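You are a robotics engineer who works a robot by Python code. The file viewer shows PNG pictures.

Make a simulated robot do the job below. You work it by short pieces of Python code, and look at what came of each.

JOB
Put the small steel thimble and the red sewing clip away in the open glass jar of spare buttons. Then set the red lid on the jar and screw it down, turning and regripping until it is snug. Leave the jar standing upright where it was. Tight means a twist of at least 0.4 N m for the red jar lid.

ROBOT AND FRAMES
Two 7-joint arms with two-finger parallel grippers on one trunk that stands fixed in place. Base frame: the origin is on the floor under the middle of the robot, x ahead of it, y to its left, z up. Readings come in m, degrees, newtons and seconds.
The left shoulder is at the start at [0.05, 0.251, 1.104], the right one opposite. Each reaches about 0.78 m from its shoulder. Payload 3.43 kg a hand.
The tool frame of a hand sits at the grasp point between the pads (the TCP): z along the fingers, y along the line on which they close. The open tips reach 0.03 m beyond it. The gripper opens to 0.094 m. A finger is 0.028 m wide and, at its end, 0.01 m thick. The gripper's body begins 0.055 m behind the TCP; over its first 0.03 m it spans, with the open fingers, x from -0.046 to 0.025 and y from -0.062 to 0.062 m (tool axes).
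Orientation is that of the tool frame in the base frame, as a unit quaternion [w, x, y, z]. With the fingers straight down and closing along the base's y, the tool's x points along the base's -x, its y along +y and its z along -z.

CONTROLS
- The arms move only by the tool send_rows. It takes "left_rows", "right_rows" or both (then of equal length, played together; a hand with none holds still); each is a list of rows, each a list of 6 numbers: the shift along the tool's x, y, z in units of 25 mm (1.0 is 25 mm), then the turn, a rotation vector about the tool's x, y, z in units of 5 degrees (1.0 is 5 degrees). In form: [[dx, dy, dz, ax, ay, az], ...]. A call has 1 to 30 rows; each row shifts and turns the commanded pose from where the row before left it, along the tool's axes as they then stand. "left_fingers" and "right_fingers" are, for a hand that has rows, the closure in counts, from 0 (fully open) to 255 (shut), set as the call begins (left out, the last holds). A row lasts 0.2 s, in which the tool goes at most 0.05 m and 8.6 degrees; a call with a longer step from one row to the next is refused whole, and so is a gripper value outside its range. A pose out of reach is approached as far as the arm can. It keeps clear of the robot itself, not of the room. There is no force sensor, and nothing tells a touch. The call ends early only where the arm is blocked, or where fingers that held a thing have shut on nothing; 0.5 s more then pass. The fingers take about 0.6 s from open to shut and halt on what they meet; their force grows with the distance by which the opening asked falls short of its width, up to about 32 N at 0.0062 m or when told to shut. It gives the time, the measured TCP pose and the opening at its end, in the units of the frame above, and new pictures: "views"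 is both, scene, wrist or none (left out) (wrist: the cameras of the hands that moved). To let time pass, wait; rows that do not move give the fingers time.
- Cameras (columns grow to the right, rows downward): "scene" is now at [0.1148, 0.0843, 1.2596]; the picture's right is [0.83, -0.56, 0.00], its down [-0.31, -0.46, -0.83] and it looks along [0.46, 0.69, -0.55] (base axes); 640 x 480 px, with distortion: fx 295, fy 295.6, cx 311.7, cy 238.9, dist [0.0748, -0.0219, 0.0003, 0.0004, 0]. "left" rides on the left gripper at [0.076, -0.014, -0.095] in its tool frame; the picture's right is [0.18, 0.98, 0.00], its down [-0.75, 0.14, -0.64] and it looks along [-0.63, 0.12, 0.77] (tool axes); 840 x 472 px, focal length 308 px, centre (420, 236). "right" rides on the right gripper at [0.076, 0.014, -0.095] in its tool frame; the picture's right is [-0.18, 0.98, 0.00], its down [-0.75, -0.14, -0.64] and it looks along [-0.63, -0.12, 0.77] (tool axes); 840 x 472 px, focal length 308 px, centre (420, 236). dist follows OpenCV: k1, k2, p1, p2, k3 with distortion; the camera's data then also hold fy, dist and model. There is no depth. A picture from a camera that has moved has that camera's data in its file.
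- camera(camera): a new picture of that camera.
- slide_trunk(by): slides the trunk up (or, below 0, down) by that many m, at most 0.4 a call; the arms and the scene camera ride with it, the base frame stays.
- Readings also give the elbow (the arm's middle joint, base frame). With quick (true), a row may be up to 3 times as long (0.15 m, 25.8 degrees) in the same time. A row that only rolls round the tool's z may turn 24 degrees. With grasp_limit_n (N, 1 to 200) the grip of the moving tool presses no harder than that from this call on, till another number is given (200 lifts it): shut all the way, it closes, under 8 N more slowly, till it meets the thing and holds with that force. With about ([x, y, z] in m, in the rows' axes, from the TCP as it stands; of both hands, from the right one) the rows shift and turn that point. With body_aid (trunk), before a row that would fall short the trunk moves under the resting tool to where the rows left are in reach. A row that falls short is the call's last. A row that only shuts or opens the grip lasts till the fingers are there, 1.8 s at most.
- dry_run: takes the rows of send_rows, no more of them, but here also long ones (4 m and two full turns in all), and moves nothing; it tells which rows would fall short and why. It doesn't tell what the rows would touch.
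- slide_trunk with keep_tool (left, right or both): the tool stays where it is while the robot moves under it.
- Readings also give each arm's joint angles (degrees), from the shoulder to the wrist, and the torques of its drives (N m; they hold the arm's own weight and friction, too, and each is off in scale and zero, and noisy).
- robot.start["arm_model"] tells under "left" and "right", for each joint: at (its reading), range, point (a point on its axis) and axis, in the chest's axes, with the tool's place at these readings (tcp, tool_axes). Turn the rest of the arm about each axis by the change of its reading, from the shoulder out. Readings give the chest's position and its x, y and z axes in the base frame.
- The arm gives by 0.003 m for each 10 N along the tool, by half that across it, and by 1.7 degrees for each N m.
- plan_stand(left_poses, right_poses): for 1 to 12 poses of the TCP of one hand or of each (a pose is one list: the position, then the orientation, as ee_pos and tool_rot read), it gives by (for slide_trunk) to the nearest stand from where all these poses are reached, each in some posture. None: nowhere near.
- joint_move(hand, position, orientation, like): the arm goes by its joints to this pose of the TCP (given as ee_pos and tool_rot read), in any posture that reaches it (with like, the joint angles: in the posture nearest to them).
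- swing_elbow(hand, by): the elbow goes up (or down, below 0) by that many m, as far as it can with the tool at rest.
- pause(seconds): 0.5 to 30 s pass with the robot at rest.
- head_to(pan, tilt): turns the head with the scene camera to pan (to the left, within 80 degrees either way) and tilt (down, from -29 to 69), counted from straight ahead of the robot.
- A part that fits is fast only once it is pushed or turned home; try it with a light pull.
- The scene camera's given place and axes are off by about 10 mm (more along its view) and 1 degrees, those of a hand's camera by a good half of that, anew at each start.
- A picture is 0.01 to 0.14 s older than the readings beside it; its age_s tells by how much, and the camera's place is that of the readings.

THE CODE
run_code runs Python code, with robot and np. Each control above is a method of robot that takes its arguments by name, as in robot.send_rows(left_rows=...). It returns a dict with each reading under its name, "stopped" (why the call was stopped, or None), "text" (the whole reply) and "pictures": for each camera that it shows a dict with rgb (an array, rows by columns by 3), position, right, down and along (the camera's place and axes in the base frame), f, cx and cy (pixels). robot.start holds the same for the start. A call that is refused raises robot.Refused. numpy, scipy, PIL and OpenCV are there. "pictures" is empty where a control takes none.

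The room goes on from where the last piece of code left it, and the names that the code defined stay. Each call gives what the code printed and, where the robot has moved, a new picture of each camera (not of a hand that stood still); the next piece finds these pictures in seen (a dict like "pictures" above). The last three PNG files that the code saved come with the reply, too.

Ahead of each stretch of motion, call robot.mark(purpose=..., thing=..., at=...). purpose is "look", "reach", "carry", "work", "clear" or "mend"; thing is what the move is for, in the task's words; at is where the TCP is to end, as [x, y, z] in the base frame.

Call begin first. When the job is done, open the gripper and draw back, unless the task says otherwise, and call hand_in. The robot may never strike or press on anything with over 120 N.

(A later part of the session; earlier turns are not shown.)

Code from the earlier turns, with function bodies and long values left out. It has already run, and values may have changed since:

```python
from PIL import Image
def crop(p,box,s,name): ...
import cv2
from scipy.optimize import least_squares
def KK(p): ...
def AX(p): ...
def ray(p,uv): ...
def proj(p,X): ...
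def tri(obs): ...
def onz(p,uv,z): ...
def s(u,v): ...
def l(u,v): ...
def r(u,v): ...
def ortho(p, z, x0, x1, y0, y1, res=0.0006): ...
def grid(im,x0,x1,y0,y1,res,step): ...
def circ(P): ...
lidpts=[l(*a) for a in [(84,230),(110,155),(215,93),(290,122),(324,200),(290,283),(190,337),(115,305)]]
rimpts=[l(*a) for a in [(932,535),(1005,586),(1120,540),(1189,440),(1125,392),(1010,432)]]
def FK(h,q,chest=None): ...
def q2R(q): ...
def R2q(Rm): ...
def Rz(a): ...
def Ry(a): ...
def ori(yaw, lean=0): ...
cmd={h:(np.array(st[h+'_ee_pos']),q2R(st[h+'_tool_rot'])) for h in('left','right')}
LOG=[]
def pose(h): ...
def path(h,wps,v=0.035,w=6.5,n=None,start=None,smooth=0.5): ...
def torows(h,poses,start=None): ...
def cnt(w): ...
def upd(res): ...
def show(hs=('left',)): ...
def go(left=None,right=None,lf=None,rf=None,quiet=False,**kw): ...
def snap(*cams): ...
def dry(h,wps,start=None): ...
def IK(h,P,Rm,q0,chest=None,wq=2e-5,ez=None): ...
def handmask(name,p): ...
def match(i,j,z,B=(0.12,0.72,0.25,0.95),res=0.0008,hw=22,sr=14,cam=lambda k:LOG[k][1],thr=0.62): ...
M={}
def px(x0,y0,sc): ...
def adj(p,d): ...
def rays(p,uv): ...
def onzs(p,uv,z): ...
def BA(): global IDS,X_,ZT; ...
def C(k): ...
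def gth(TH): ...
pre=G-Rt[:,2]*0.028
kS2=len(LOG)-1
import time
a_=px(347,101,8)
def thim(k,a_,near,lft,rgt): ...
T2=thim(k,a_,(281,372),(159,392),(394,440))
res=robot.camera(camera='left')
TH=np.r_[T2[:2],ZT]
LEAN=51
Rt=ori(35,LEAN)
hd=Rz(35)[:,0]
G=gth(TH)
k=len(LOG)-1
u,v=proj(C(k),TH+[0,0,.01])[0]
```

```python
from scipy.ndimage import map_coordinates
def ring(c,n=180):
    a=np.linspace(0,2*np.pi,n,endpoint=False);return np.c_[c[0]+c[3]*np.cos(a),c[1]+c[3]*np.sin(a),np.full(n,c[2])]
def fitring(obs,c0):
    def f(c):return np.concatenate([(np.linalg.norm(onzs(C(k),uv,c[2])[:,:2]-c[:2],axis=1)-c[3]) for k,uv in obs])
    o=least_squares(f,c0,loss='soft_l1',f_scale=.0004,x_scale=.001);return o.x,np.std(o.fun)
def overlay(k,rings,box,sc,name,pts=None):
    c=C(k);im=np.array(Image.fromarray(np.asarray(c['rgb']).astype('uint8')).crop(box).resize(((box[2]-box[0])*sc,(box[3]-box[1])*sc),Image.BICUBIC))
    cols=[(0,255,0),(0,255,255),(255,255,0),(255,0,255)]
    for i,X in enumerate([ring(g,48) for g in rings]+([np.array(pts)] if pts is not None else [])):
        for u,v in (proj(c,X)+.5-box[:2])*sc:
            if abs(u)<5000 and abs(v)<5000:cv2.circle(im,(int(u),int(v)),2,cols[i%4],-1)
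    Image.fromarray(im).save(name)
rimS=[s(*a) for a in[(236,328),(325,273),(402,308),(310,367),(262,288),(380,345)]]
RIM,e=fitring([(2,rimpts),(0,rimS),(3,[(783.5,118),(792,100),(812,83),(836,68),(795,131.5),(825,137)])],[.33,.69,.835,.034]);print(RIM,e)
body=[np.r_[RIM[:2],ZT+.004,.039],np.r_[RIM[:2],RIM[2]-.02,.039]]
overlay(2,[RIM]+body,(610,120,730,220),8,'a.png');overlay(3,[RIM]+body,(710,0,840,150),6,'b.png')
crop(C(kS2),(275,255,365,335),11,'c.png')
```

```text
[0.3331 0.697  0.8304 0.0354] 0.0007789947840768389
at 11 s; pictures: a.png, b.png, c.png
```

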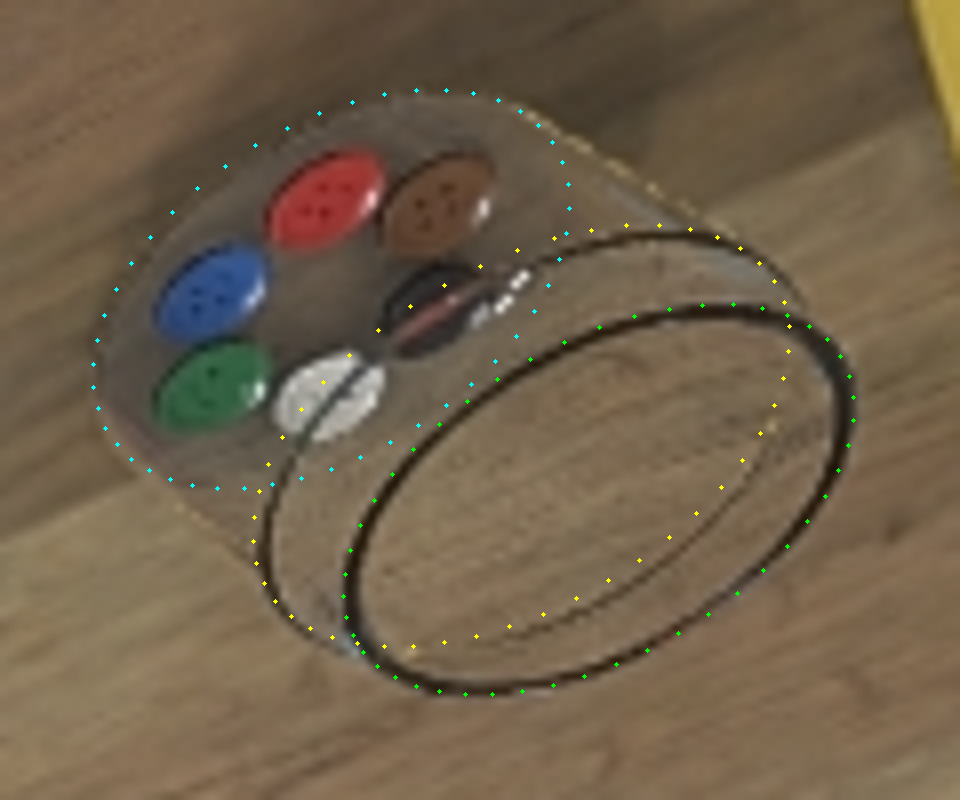

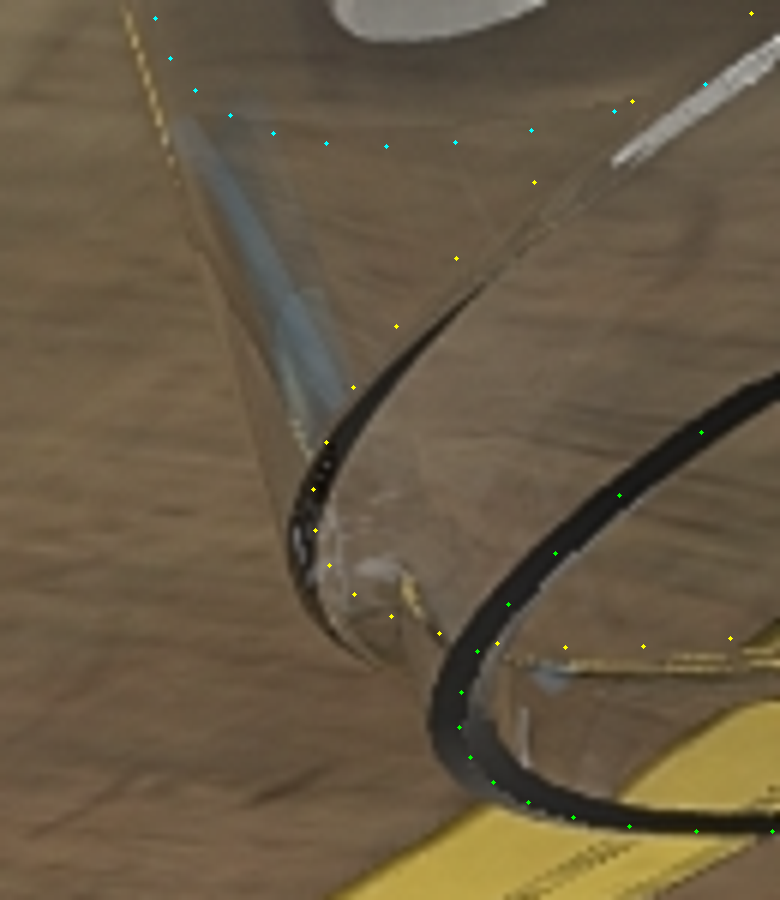

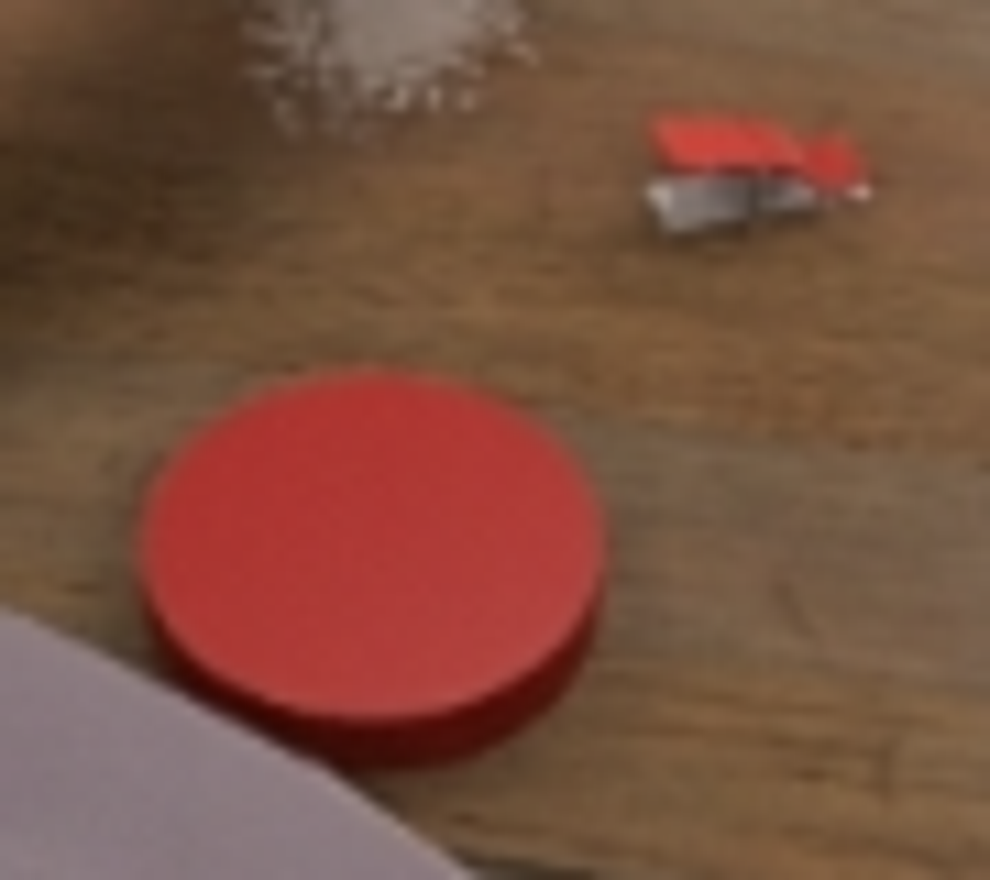

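```python
def toolray(k,uv):
    h=LOG[k][0];t=np.array(LOG[k][2][h+'_ee_pos']);Rm=q2R(LOG[k][2][h+'_tool_rot']);o,v=ray(C(k),uv);return Rm.T@(o-t),Rm.T@v
for uv in[(368,171),(362,182),(358,201),(347,202),(336,235),(320,283),(311,287),(444,185),(447,214),(459,218),(470,303)]:
    o,v=toolray(len(LOG)-1,uv);print(uv,o+v*(0.012-o[0])/v[0])
JAR=np.r_[RIM[:2],ZT]
Rj=ori(50,0);D=np.r_[RIM[:2],0.836];above=D+[0,0,0.05]
wp=[(G+[-.03,-.02,.05],ori(35,47)),(np.array([0.50,0.65,0.895]),ori(42,25)),(above+[0.03,-.008,0.012],ori(49,3)),(above,Rj)]
pp=path('left',wp,v=0.036);print(len(pp))
print(dry('left',pp+[(D,Rj)]))
print(tri([(C(9),(421,177)),(C(11),(454,190))]), [(i,a[0]) for i,a in enumerate(LOG)])
print(onz(C(11),(454,190),ZT),onz(C(11),(761,233),ZT),tri([(C(9),(657,322)),(C(11),(741,369))]))
```

```text
(368, 171) [ 0.012  -0.0176  0.0305]
(362, 182) [ 0.012  -0.0188  0.02  ]
(358, 201) [ 0.012  -0.0182  0.0051]
(347, 202) [ 0.012  -0.0223  0.0032]
(336, 235) [ 0.012  -0.0222 -0.0173]
(320, 283) [ 0.012  -0.0222 -0.0392]
(311, 287) [ 0.012  -0.0243 -0.041 ]
(444, 185) [0.012  0.0188 0.0292]
(447, 214) [0.012  0.0188 0.0056]
(459, 218) [0.012  0.0238 0.0041]
(470, 303) [ 0.012   0.0232 -0.0398]
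12
every row is in reach
(array([0.6794, 0.7234, 0.7513]), [array([ 0.5, -0.4]), array([-0.6,  0.4])]) [(0, 'scene'), (1, 'right'), (2, 'left'), (3, 'left'), (4, 'scene'), (5, 'left'), (6, 'left'), (7, 'scene'), (8, 'scene'), (9, 'left'), (10, 'left'), (11, 'left')]
[0.6773 0.7216 0.7514] [0.5492 0.8548 0.7514] (array([0.5488, 0.8635, 0.8358]), [array([ 0.5, -0.4]), array([-0.7,  0.4])])
at 11 s; pictures: scene
```

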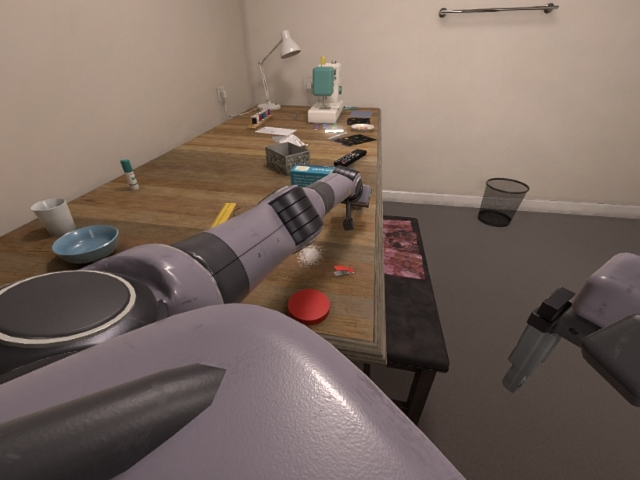

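```python
robot.mark(purpose='carry',thing='small steel thimble',at=[0.333,0.697,0.808])
go(pp)
snap('left','scene');k=len(LOG)-2;kJ1=k
for i in(2,3):M[(i,k)]=match(i,k,ZT,cam=C,sr=8);print(len(M[(i,k)]))
BA()
overlay(k,[RIM]+body,(300,40,540,270),4,'a.png')
```

```text
t 14.4 stopped None chest z 1.0132
left [0.332  0.6963 0.8875] err mm [-1.1 -0.7  1.5] rot err [-0.15  0.06  0.05] open 0.0157
  q [61.5, 84.1, -41.7, 58.4, -103.1, 105.3, -158.6] tau [5.58, 6.98, 4.36, 1.53, 0.03, -0.05, -0.04] elbow [0.0968, 0.5468, 1.0048]
114
89
cost 125.41828065082973 1879
left [ 0.0094 -0.0012 -0.0089 -0.002  -0.0094 -0.0031] [0.0002 0.0005 0.0005 0.0009 0.0009 0.0009]
right [ 0.0012  0.0014  0.0106 -0.0013 -0.0033 -0.0045] [0.001  0.0015 0.0015 0.0027 0.0022 0.0024]
scene [-0.0133 -0.0015 -0.0025 -0.0052  0.009   0.008 ] [0.0009 0.0008 0.0008 0.001  0.0012 0.0011]
z,tip [0.7503 0.0135 0.0482 0.0303] [0.0006 0.0002 0.0003 0.0007]
at 14 s; pictures: scene, left, a.png
```

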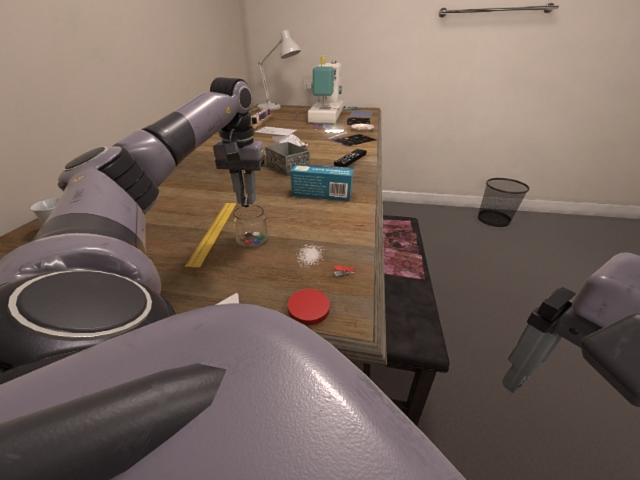

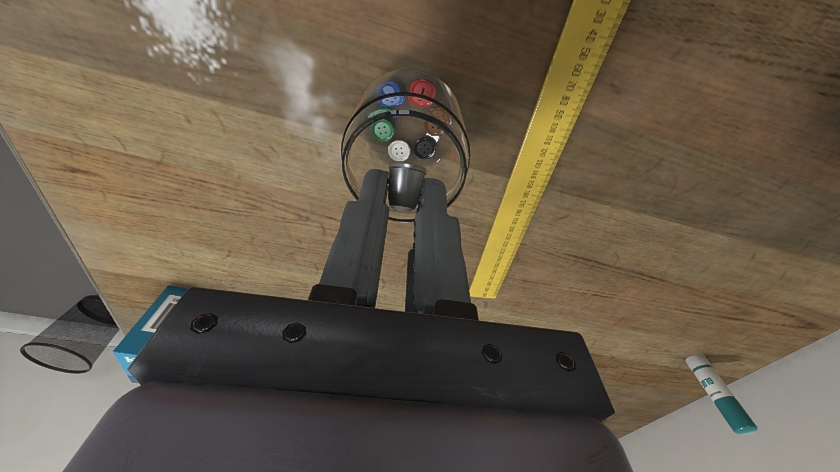

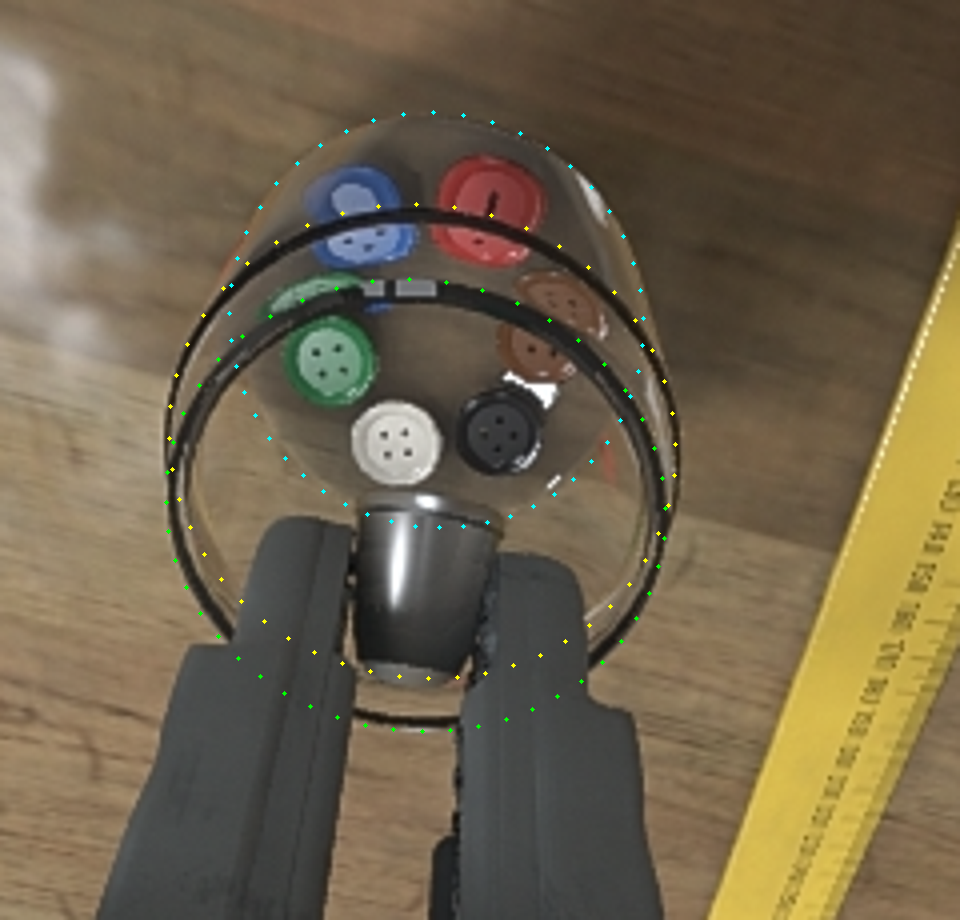

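```python
D=np.array([0.3332,0.6968,0.803])
go(path('left',[(D,Rj)],v=0.02))
robot.mark(purpose='clear',thing='small steel thimble',at=above.tolist())
go([cmd['left']],lf=cnt(0.0215))
snap('left')
for n,o in dict(tailtop=[(C(2),l(251,518)),(C(1),r(658,475)),(C(0),s(799,650))],nose=[(C(2),l(190,577)),(C(1),r(396,692))],tailbase=[(C(2),l(246,495)),(C(1),r(568,453))]).items():print(n,*tri(o))
print([onz(C(1),r(*a),ZT+.002) for a in[(533,450),(603,457),(350,685),(428,697)]])
print([onz(C(2),l(*a),ZT+.002) for a in[(232,487),(261,505),(173,568),(203,585)]])
```

```text
t 16.1 stopped None chest z 1.0132
left [0.3341 0.6965 0.8021] err mm [ 0.9 -0.3 -0.9] rot err [ 0.   -0.    0.05] open 0.0157
  q [48.6, 85.4, -47.9, 59.0, -93.0, 89.1, -157.5] tau [6.07, 8.93, 5.08, 0.6, 0.03, 0.01, -0.07] elbow [0.0891, 0.5473, 0.9983]
t 18.0 stopped None chest z 1.0132
left [0.3341 0.6965 0.8021] err mm [ 0.9 -0.3 -0.9] rot err [-0.1  -0.05  0.05] open 0.0207
  q [48.6, 85.4, -47.9, 59.0, -93.0, 89.1, -157.5] tau [5.77, 9.27, 5.0, 0.42, 0.1, 0.02, -0.1] elbow [0.0891, 0.5473, 0.9983]
tailtop [0.4211 0.4681 0.7697] [array([ 0.3, -0.2]), array([ 0.8, -0.2]), array([0.4, 0.2])]
nose [0.4622 0.457  0.7544] [array([-0. ,  0.3]), array([-0.1, -0.4])]
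tailbase [0.4219 0.4685 0.7516] [array([ 0. , -0.1]), array([0. , 0.1])]
[array([0.4198, 0.4613, 0.7523]), array([0.4235, 0.4745, 0.7523]), array([0.4607, 0.4499, 0.7523]), array([0.466 , 0.4662, 0.7523])]
[array([0.4192, 0.4619, 0.7523]), array([0.4249, 0.4755, 0.7523]), array([0.46  , 0.4494, 0.7523]), array([0.4659, 0.4639, 0.7523])]
at 18 s; pictures: scene, left
```

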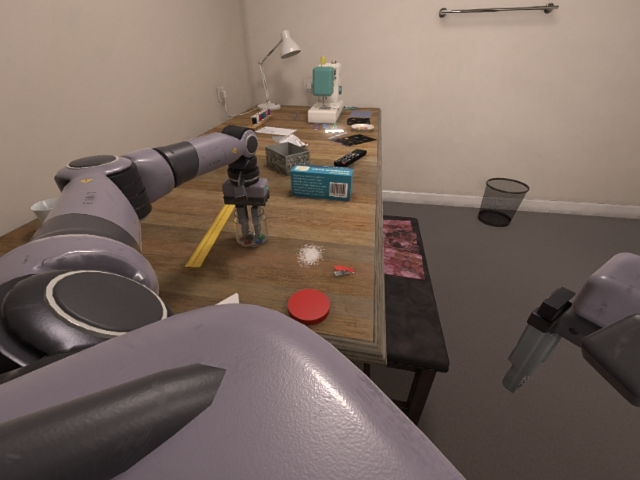

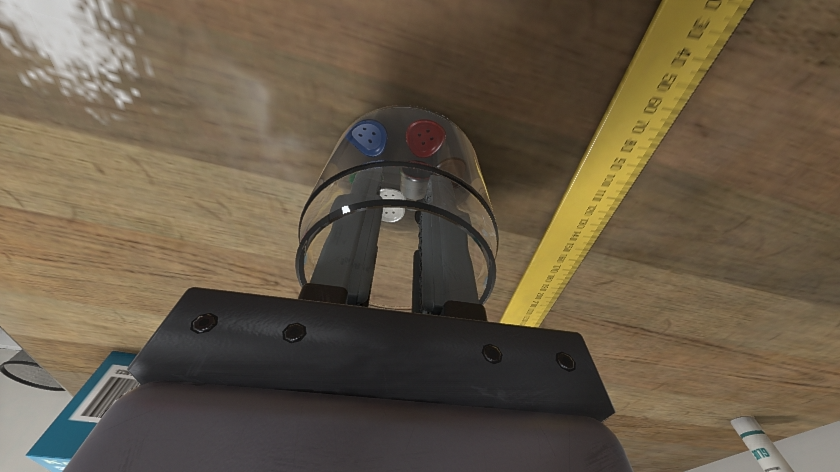

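```python
CL=np.array([0.4405,0.4631,ZT]);Rc=ori(164.5,0);Gc=CL+[0,0,0.033]
pp=path('left',[(D+[0,0,.07],Rj),(D+[0.002,-.004,.09],ori(55)),(np.array([0.385,0.585,0.89]),ori(105)),(Gc+[0,0,0.055],Rc)],v=0.035,w=8,smooth=0.4)
for p,_ in pp[:7]:print(p)
d=dry('left',pp+[(Gc,Rc)]);print(len(pp),d)
if d.startswith('every'):
    robot.mark(purpose='reach',thing='red sewing clip',at=Gc.tolist())
    go(pp)
    snap('left','scene');k=len(LOG)-2;kC=k
    for i in(2,1,kJ1):M[(i,k)]=match(i,k,ZT,cam=C,sr=8);print(len(M[(i,k)]))
    BA()
    u,v=proj(C(k),CL+[0,0,.01])[0].astype(int);bx=(u-60,v-60,u+60,v+60);print(bx)
    overlay(k,[],bx,8,'a.png',pts=[[0.4195,0.4616,.752],[.424,.475,.752],[.4605,.4497,.752],[.465,.464,.752]])
    crop(C(k+1),(220,195,285,260),12,'b.png')
```

```text
[0.3332 0.6968 0.8198]
[0.3332 0.6967 0.8533]
[0.3349 0.6933 0.8833]
[0.3411 0.6801 0.8925]
[0.3487 0.6636 0.8922]
[0.3563 0.647  0.8917]
[0.364  0.6305 0.8913]
18 every row is in reach
t 22.1 stopped None chest z 1.0132
left [0.4427 0.4649 0.8386] err mm [2.2 1.8 0.3] rot err [ 0.07 -0.36 -0.13] open 0.0207
  q [55.7, 66.2, -41.0, 89.2, -104.1, 106.1, -0.4] tau [8.81, 5.65, 5.84, 1.68, 0.19, -0.11, -0.15] elbow [0.1678, 0.5175, 0.9528]
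59
24
27
cost 144.48630043116356 2105
left [ 0.0094 -0.0011 -0.0088 -0.0019 -0.0089 -0.003 ] [0.0002 0.0004 0.0003 0.0007 0.0008 0.0007]
right [ 0.0017  0.001   0.0114 -0.0015 -0.0026 -0.0042] [0.0008 0.0014 0.0013 0.0024 0.002  0.0022]
scene [-0.0131 -0.0016 -0.0021 -0.0051  0.0086  0.008 ] [0.0008 0.0008 0.0007 0.0009 0.0011 0.0009]
z,tip [0.7502 0.0135 0.0481 0.0302] [0.0005 0.0002 0.0002 0.0007]
(np.int64(348), np.int64(97), np.int64(468), np.int64(217))
at 22 s; pictures: scene, left, a.png, b.png
```

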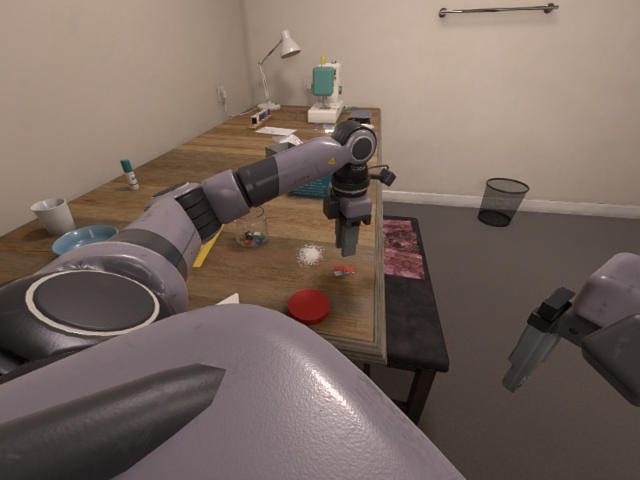

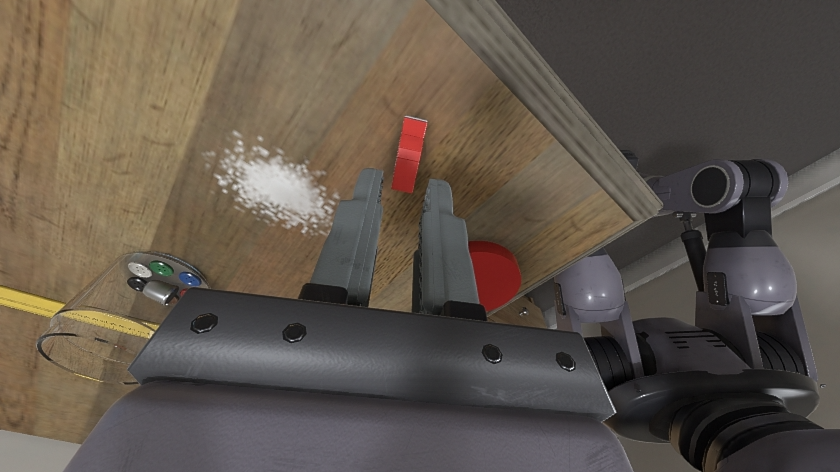

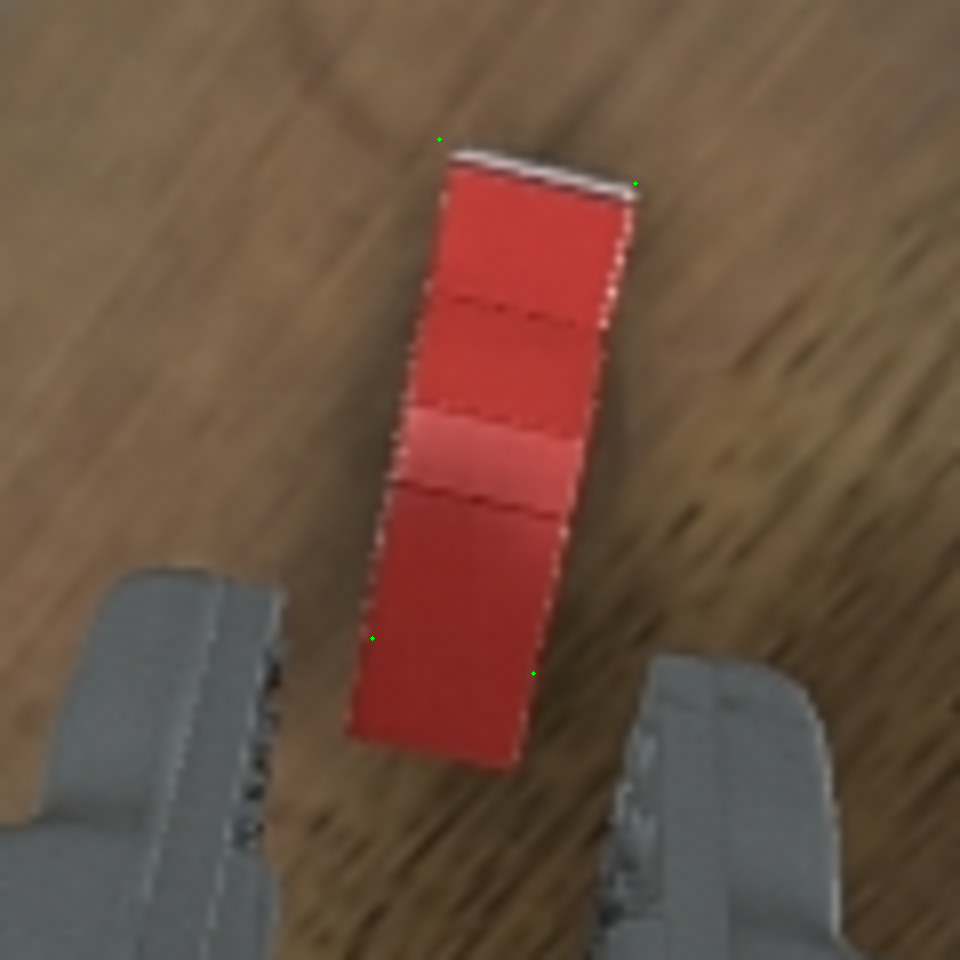

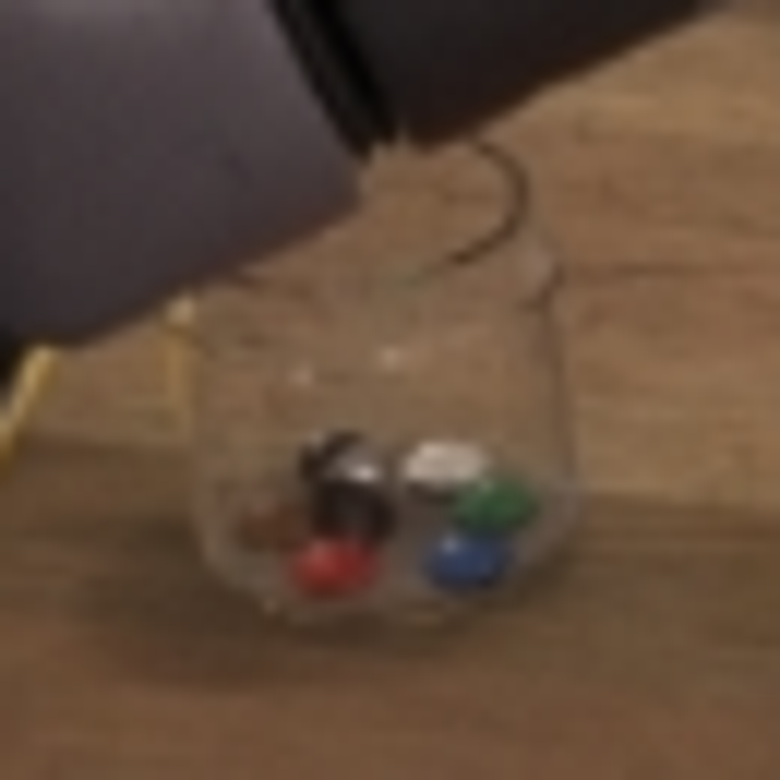

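```python
Gc=np.array([0.4395,0.4625,0.7838])
go(path('left',[(Gc,Rc)],v=0.016),lf=cnt(0.036))
c=snap('left');u,v=proj(C(-1),CL+[0,0,.012])[0].astype(int);col=c['rgb'][v-3:v+4,u-3:u+4].mean((0,1));print(col)
if col[0]>2*col[1]:
    go([cmd['left']],lf=255,grasp_limit_n=12)
    snap('left')
```

```text
t 23.6 stopped None chest z 1.0132
left [0.4413 0.4649 0.7855] err mm [1.8 2.4 1.7] rot err [ 0.07 -0.36 -0.13] open 0.0357
  q [49.0, 66.7, -42.8, 89.1, -105.5, 97.9, -0.7] tau [8.91, 6.69, 5.93, 2.11, 0.19, -0.02, -0.11] elbow [0.1571, 0.5166, 0.9379]
[130.5918  45.2857  42.9388]
t 25.7 stopped None chest z 1.0132
left [0.441  0.4648 0.7859] err mm [1.5 2.3 2.1] rot err [ 0.07 -0.36 -0.13] open 0.0137
  q [49.0, 66.7, -42.7, 89.2, -105.5, 97.9, -0.7] tau [9.11, 6.08, 5.91, 1.69, 0.08, -0.02, -0.11] elbow [0.1579, 0.5209, 0.9413]
at 26 s; pictures: scene, left
```

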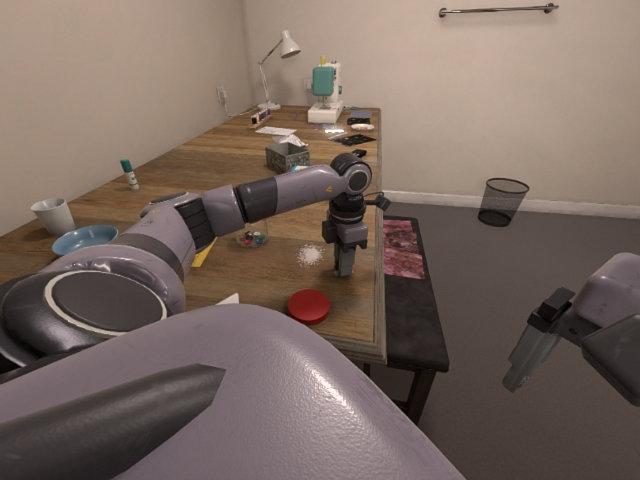

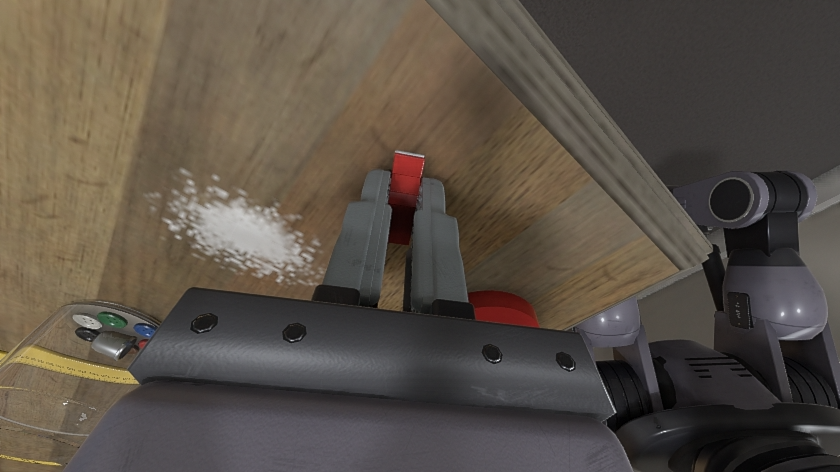

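```python
Rj2=ori(205);D2=np.array([0.333,0.697,0.816])
pp=path('left',[(Gc+[-0.005,0.01,.06],ori(168)),(np.array([0.385,0.585,0.89]),ori(187)),(np.array([0.333,0.697,0.888]),Rj2)],v=0.036)
d=dry('left',pp+[(D2,Rj2)]);print(len(pp),d)
if d.startswith('every'):
    robot.mark(purpose='carry',thing='red sewing clip',at=D2.tolist())
    go(pp)
    snap('left','scene');k=len(LOG)-2;kJ2=k
    for i in(2,kC,kJ1):M[(i,k)]=match(i,k,ZT,cam=C,sr=8);print(len(M[(i,k)]))
    BA()
    overlay(k,[RIM]+body,(300,40,540,270),4,'a.png')
```

```text
10 every row is in reach
t 28.2 stopped None chest z 1.0132
left [0.333  0.6953 0.8889] err mm [ 0.  -1.7  0.9] rot err [-0.17 -0.27 -0.18] open 0.0137
  q [57.0, 82.9, -35.0, 57.9, -105.2, 106.3, -4.3] tau [5.64, 8.09, 4.27, 2.0, 0.04, -0.07, -0.04] elbow [0.0979, 0.5423, 0.9991]
116
37
76
cost 199.59937201593542 2569
left [ 0.0094 -0.0011 -0.0092 -0.0017 -0.0077 -0.003 ] [0.0001 0.0004 0.0003 0.0006 0.0007 0.0006]
right [ 0.0013  0.0012  0.0113 -0.0014 -0.0022 -0.005 ] [0.0008 0.0014 0.0013 0.0024 0.002  0.0021]
scene [-0.0129 -0.0016 -0.0027 -0.0055  0.0079  0.0077] [0.0008 0.0007 0.0007 0.0009 0.0011 0.0009]
z,tip [0.7501 0.0136 0.0482 0.0304] [0.0005 0.0002 0.0002 0.0006]
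at 28 s; pictures: scene, left, a.png
```

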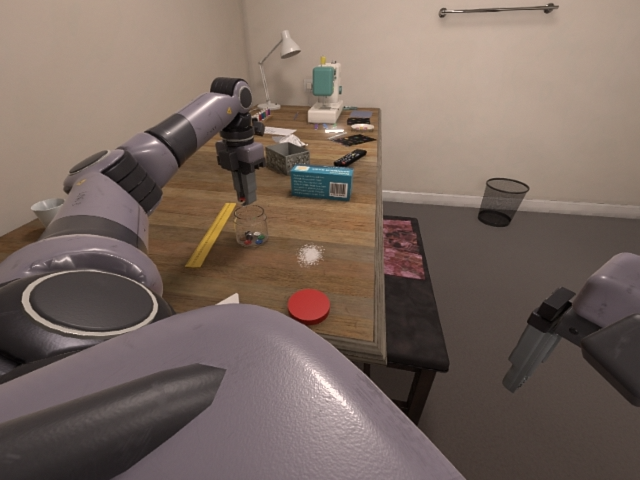

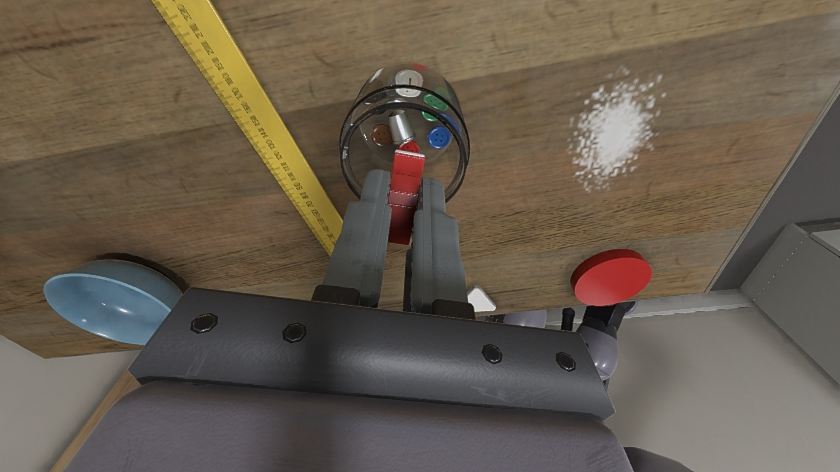

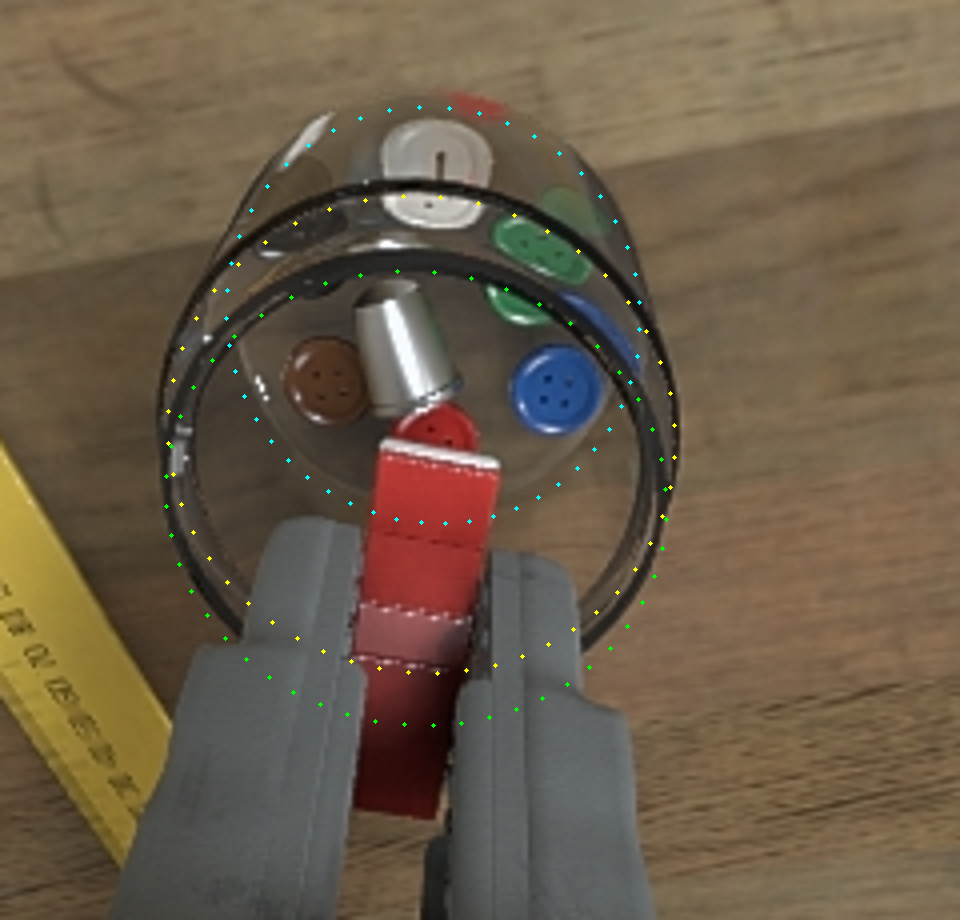

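```python
j_=px(300,40,4)
o1=[j_(*a) for a in[(410,279),(300,298),(215,370),(172,470),(180,570),(225,640),(420,729),(600,664),(655,570),(665,480),(620,375),(520,302)]]
o2=[j_(*a) for a in[(400,249),(300,266),(205,345),(164,460),(175,550),(235,636),(585,655),(650,565),(666,470),(625,352),(520,272)]]
RIM,e=fitring([(kJ1,o1),(kJ2,o2)],RIM);print(RIM,e)
for k,o in((kJ1,o1),(kJ2,o2),(2,rimpts)):print(circ(onzs(C(k),o,RIM[2])))
print(fitring([(kJ1,o1),(kJ2,o2),(2,rimpts),(3,[px(710,0,6)(*a) for a in[(429,720),(470,625),(600,500),(770,375),(520,810),(700,833)]])],RIM))
body=[np.r_[RIM[:2],ZT+.004,.0395],np.r_[RIM[:2],RIM[2]-.02,.0395]]
overlay(kJ2,[RIM]+body,(300,40,540,270),4,'a.png')
D2=np.r_[RIM[:2],0.816]
go(path('left',[(D2,Rj2)],v=0.02))
robot.mark(purpose='clear',thing='red sewing clip',at=(D2+[0,0,.07]).tolist())
go([cmd['left']],lf=cnt(0.021))
snap('left')
```

```text
[0.3336 0.6982 0.8267 0.0361] 0.00033023571546455453
(array([0.3334, 0.6984]), np.float64(0.03608816252478376), np.float64(0.00026130681634628646))
(array([0.3338, 0.698 ]), np.float64(0.03614739879360135), np.float64(0.00022973646551724067))
(array([0.333 , 0.6997]), np.float64(0.03524808786901827), np.float64(0.0006148020498082198))
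(array([0.3331, 0.6981, 0.8279, 0.0357]), np.float64(0.0007291647266795432))
t 29.6 stopped None chest z 1.0132
left [0.3329 0.6978 0.8157] err mm [-0.7 -0.4 -0.3] rot err [-0.17 -0.27 -0.18] open 0.0137
  q [43.9, 85.5, -40.0, 59.4, -94.6, 91.6, -2.9] tau [5.32, 10.56, 4.94, 0.81, 0.18, -0.07, -0.16] elbow [0.0871, 0.544, 0.9981]
t 30.3 stopped None chest z 1.0132
left [0.333  0.6985 0.8166] err mm [-0.6  0.3  0.6] rot err [-0.17 -0.27 -0.18] open 0.021
  q [44.1, 85.3, -39.9, 59.1, -94.8, 91.8, -3.1] tau [5.12, 10.43, 4.82, 0.83, 0.09, -0.04, -0.1] elbow [0.087, 0.5412, 0.9966]
at 30 s; pictures: scene, left, a.png
```

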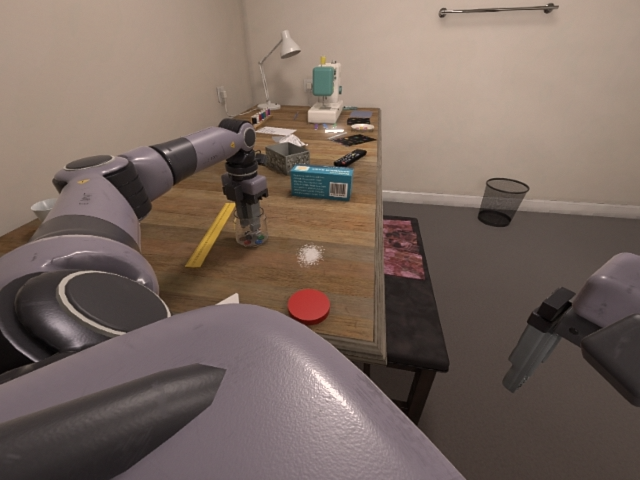

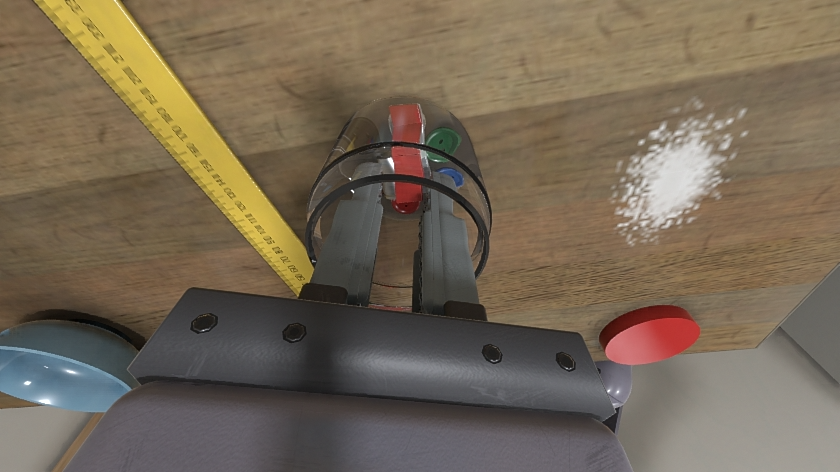

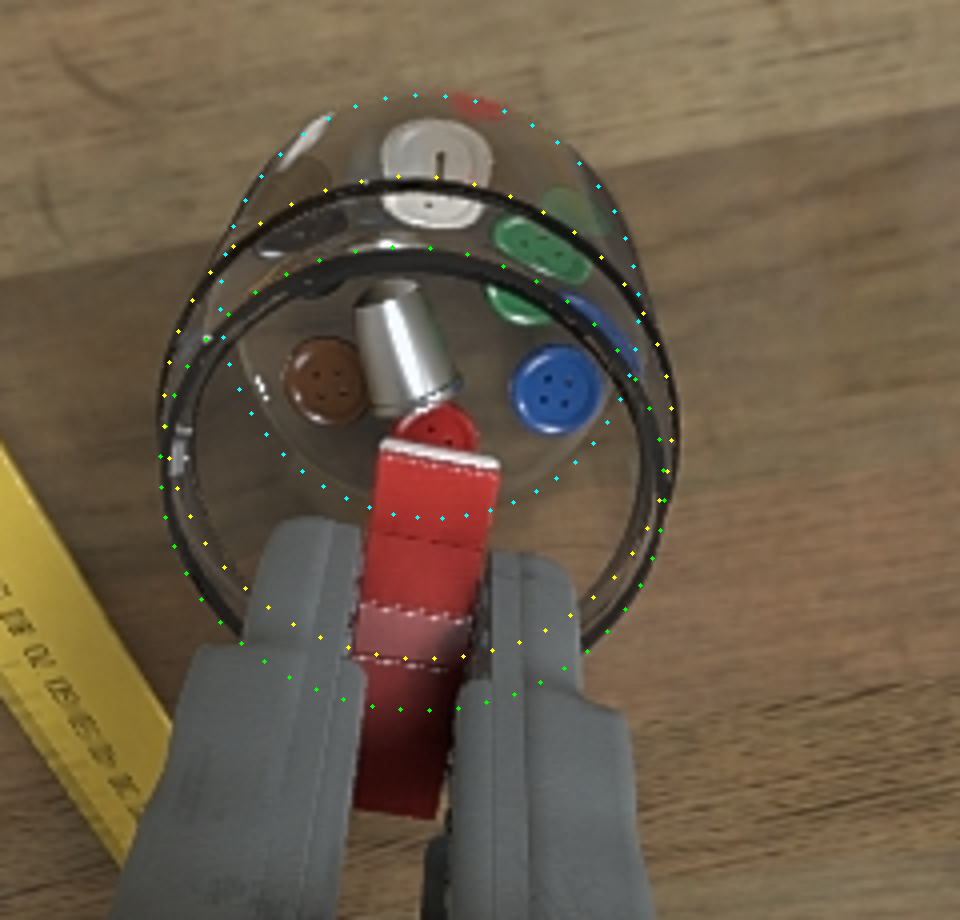

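```python
from scipy.spatial import ConvexHull
def rededge(k,cen,rad=0.06,n=72):
    c=C(k);rgb=np.asarray(c['rgb']).astype(float)
    red=(rgb[...,0]-rgb[...,1])/(rgb[...,0]+rgb[...,1]+10)
    m=(red>0.33).astype(np.uint8);nl,lab=cv2.connectedComponents(m)
    u,v=proj(c,cen)[0];return c,red,lab
def lidsil(k,cen,thr=0.33):
    c=C(k);rgb=np.asarray(c['rgb']).astype(np.float32)
    big=cv2.resize(rgb,None,fx=4,fy=4,interpolation=cv2.INTER_LINEAR)
    red=(big[...,0]-big[...,1])/(big[...,0]+big[...,1]+10)
    nl,lab=cv2.connectedComponents((red>thr).astype(np.uint8))
    u,v=((proj(c,cen)[0]+.5)*4).astype(int)
    ct=max(cv2.findContours((lab==lab[v,u]).astype(np.uint8),cv2.RETR_EXTERNAL,cv2.CHAIN_APPROX_NONE)[0],key=len)[:,0]
    return (ct[::6]+.5)/4-.5
def sildist(k,x,uv,z0=None):
    P=proj(C(k),np.r_[ring(x,120),ring([x[0],x[1],ZT if z0 is None else z0,x[3]],120)]);E=ConvexHull(P).equations
    return (uv@E[:,:2].T+E[:,2]).max(1)
kD=len(LOG)-1
LID=np.array([0.322,0.424,0.767,0.039])
sil={k:lidsil(k,LID[:3]) for k in(kJ2,kD,kS2)}
def f(x):return np.concatenate([sildist(k,x,uv) for k,uv in sil.items()]+[(np.linalg.norm(onzs(C(2),lidpts,x[2])[:,:2]-x[:2],axis=1)-x[3])*2000])
o=least_squares(f,LID,loss='soft_l1',f_scale=.4,x_scale=.001);LID=o.x;print(LID,np.std(o.fun))
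lb=[LID[0],LID[1],ZT,LID[3]]
overlay(kD,[LID,lb],(590,295,710,375),8,'a.png');overlay(2,[LID,lb],(430,70,510,155),9,'b.png');overlay(1,[LID,lb],(730,0,840,40),9,'c.png')
for hdg in(290,300,310):
    Rl=ori(hdg);Gl=np.r_[LID[:2],0.784]
    pp=path('left',[(D2+[0,0,.06],Rj2),(D2+[0.0,-.005,.075],ori(210)),(np.array([0.33,0.58,0.885]),ori(250)),(Gl+[0,0,0.045],Rl)],v=0.035,w=8,smooth=0.4)
    print(hdg,dry('left',pp+[(Gl,Rl)]))
```

```text
[0.3211 0.4195 0.7626 0.0383] 5.19195801083051
290 every row is in reach
300 every row is in reach
310 every row is in reach
at 30 s; pictures: scene, a.png, b.png, c.png
```

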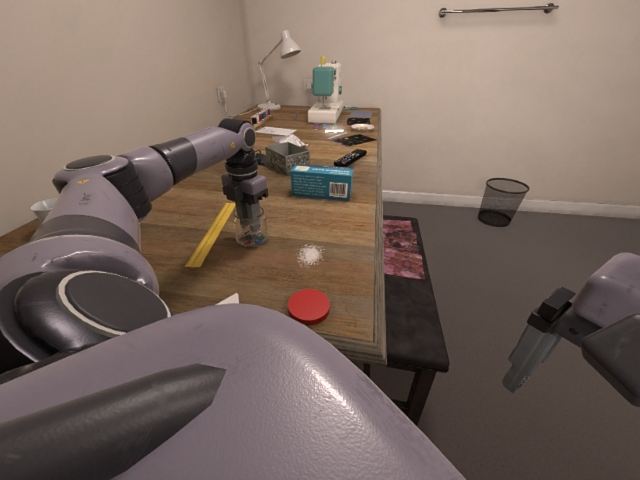

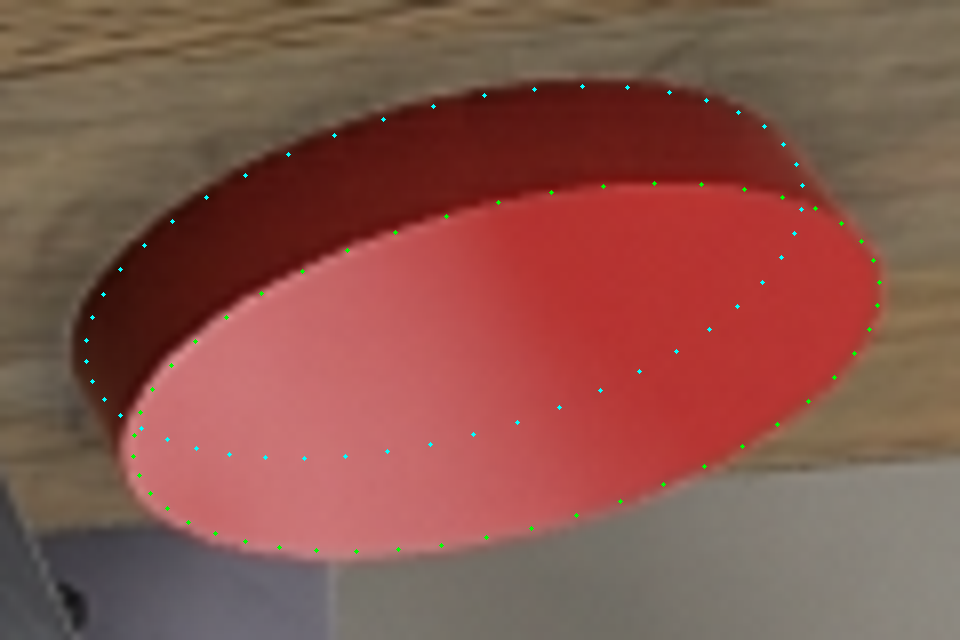

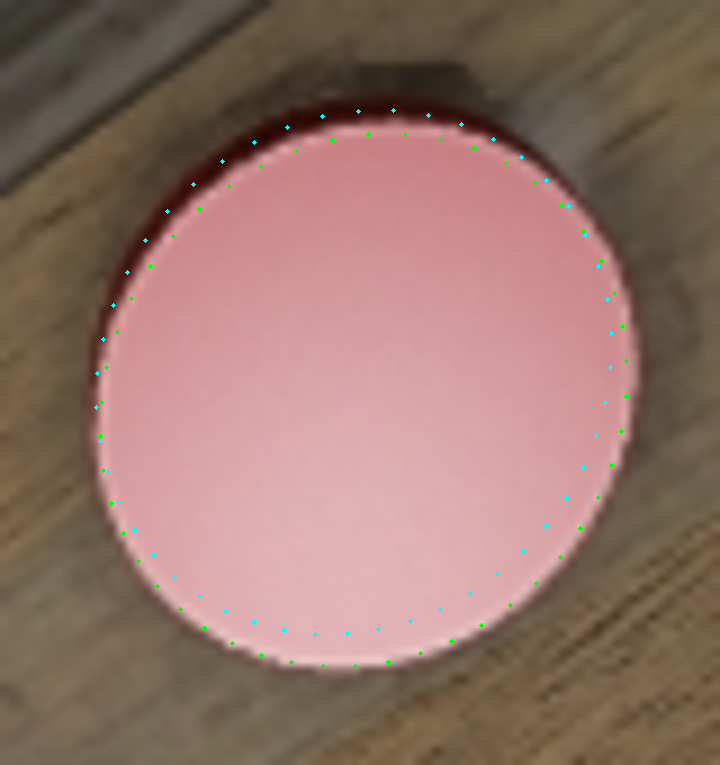

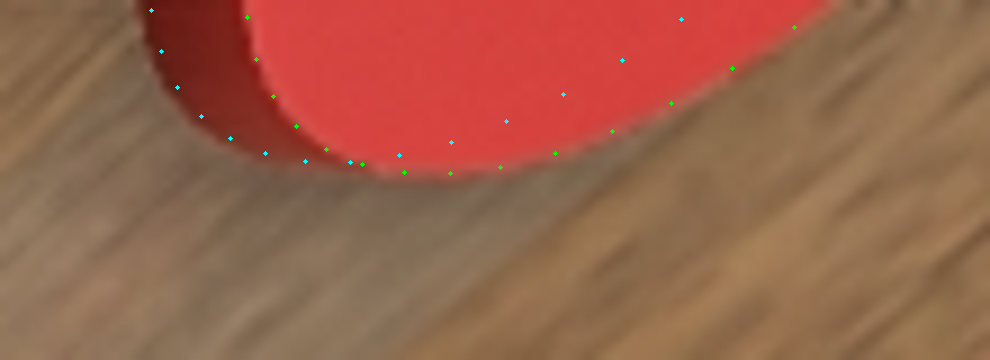

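```python
go(path('left',[(D2+[0,0,.062],Rj2)],v=0.031))
snap('left');kJ3=len(LOG)-1
overlay(kJ3,[RIM]+body,(300,40,540,270),4,'a.png')
Rl=ori(300);Gl=np.array([0.3208,0.4195,0.7835])
robot.mark(purpose='reach',thing='red lid',at=Gl.tolist())
go(path('left',[(np.array([0.329,0.585,0.882]),ori(243)),(Gl+[0,0,0.04],Rl)],v=0.035,w=8),lf=0)
snap('left','scene');k=len(LOG)-2;kL=k
for i in(2,kC,1):M[(i,k)]=match(i,k,ZT,cam=C,sr=8);print(len(M[(i,k)]))
BA()
LID=np.array([0.3208,0.4195,0.763,0.0393]);lb=[LID[0],LID[1],ZT,LID[3]]
overlay(kL,[LID,lb],(300,70,520,260),5,'b.png')
```

```text
t 31.3 stopped None chest z 1.0131
left [0.3318 0.6995 0.8769] err mm [-1.8  1.3 -1.1] rot err [-0.17 -0.27 -0.18] open 0.021
  q [54.6, 83.4, -34.8, 57.8, -103.9, 104.4, -4.4] tau [5.91, 7.65, 4.76, 1.4, 0.01, 0.05, -0.12] elbow [0.0966, 0.5462, 1.0009]
t 34.2 stopped None chest z 1.0132
left [0.3205 0.4204 0.82  ] err mm [-0.3  0.9 -3.5] rot err [ 0.18 -0.37 -0.26] open 0.0939
  q [40.2, 92.7, -42.1, 122.3, -89.6, 87.2, 150.4] tau [4.91, 7.57, 5.55, 0.18, 0.15, 0.09, -0.16] elbow [0.062, 0.5493, 1.0241]
22
17
24
cost 214.40737577486485 2701
left [ 0.0094 -0.0013 -0.0093 -0.0019 -0.0071 -0.0031] [0.0001 0.0004 0.0003 0.0006 0.0006 0.0006]
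right [ 0.0008  0.0013  0.0118 -0.001  -0.0018 -0.0054] [0.0007 0.0012 0.0012 0.0022 0.0018 0.002 ]
scene [-0.0125 -0.0013 -0.0031 -0.0055  0.0075  0.0075] [0.0008 0.0007 0.0006 0.0009 0.0011 0.0009]
z,tip [0.7497 0.0136 0.0483 0.0307] [0.0005 0.0002 0.0002 0.0006]
at 34 s; pictures: scene, left, a.png, b.png
```

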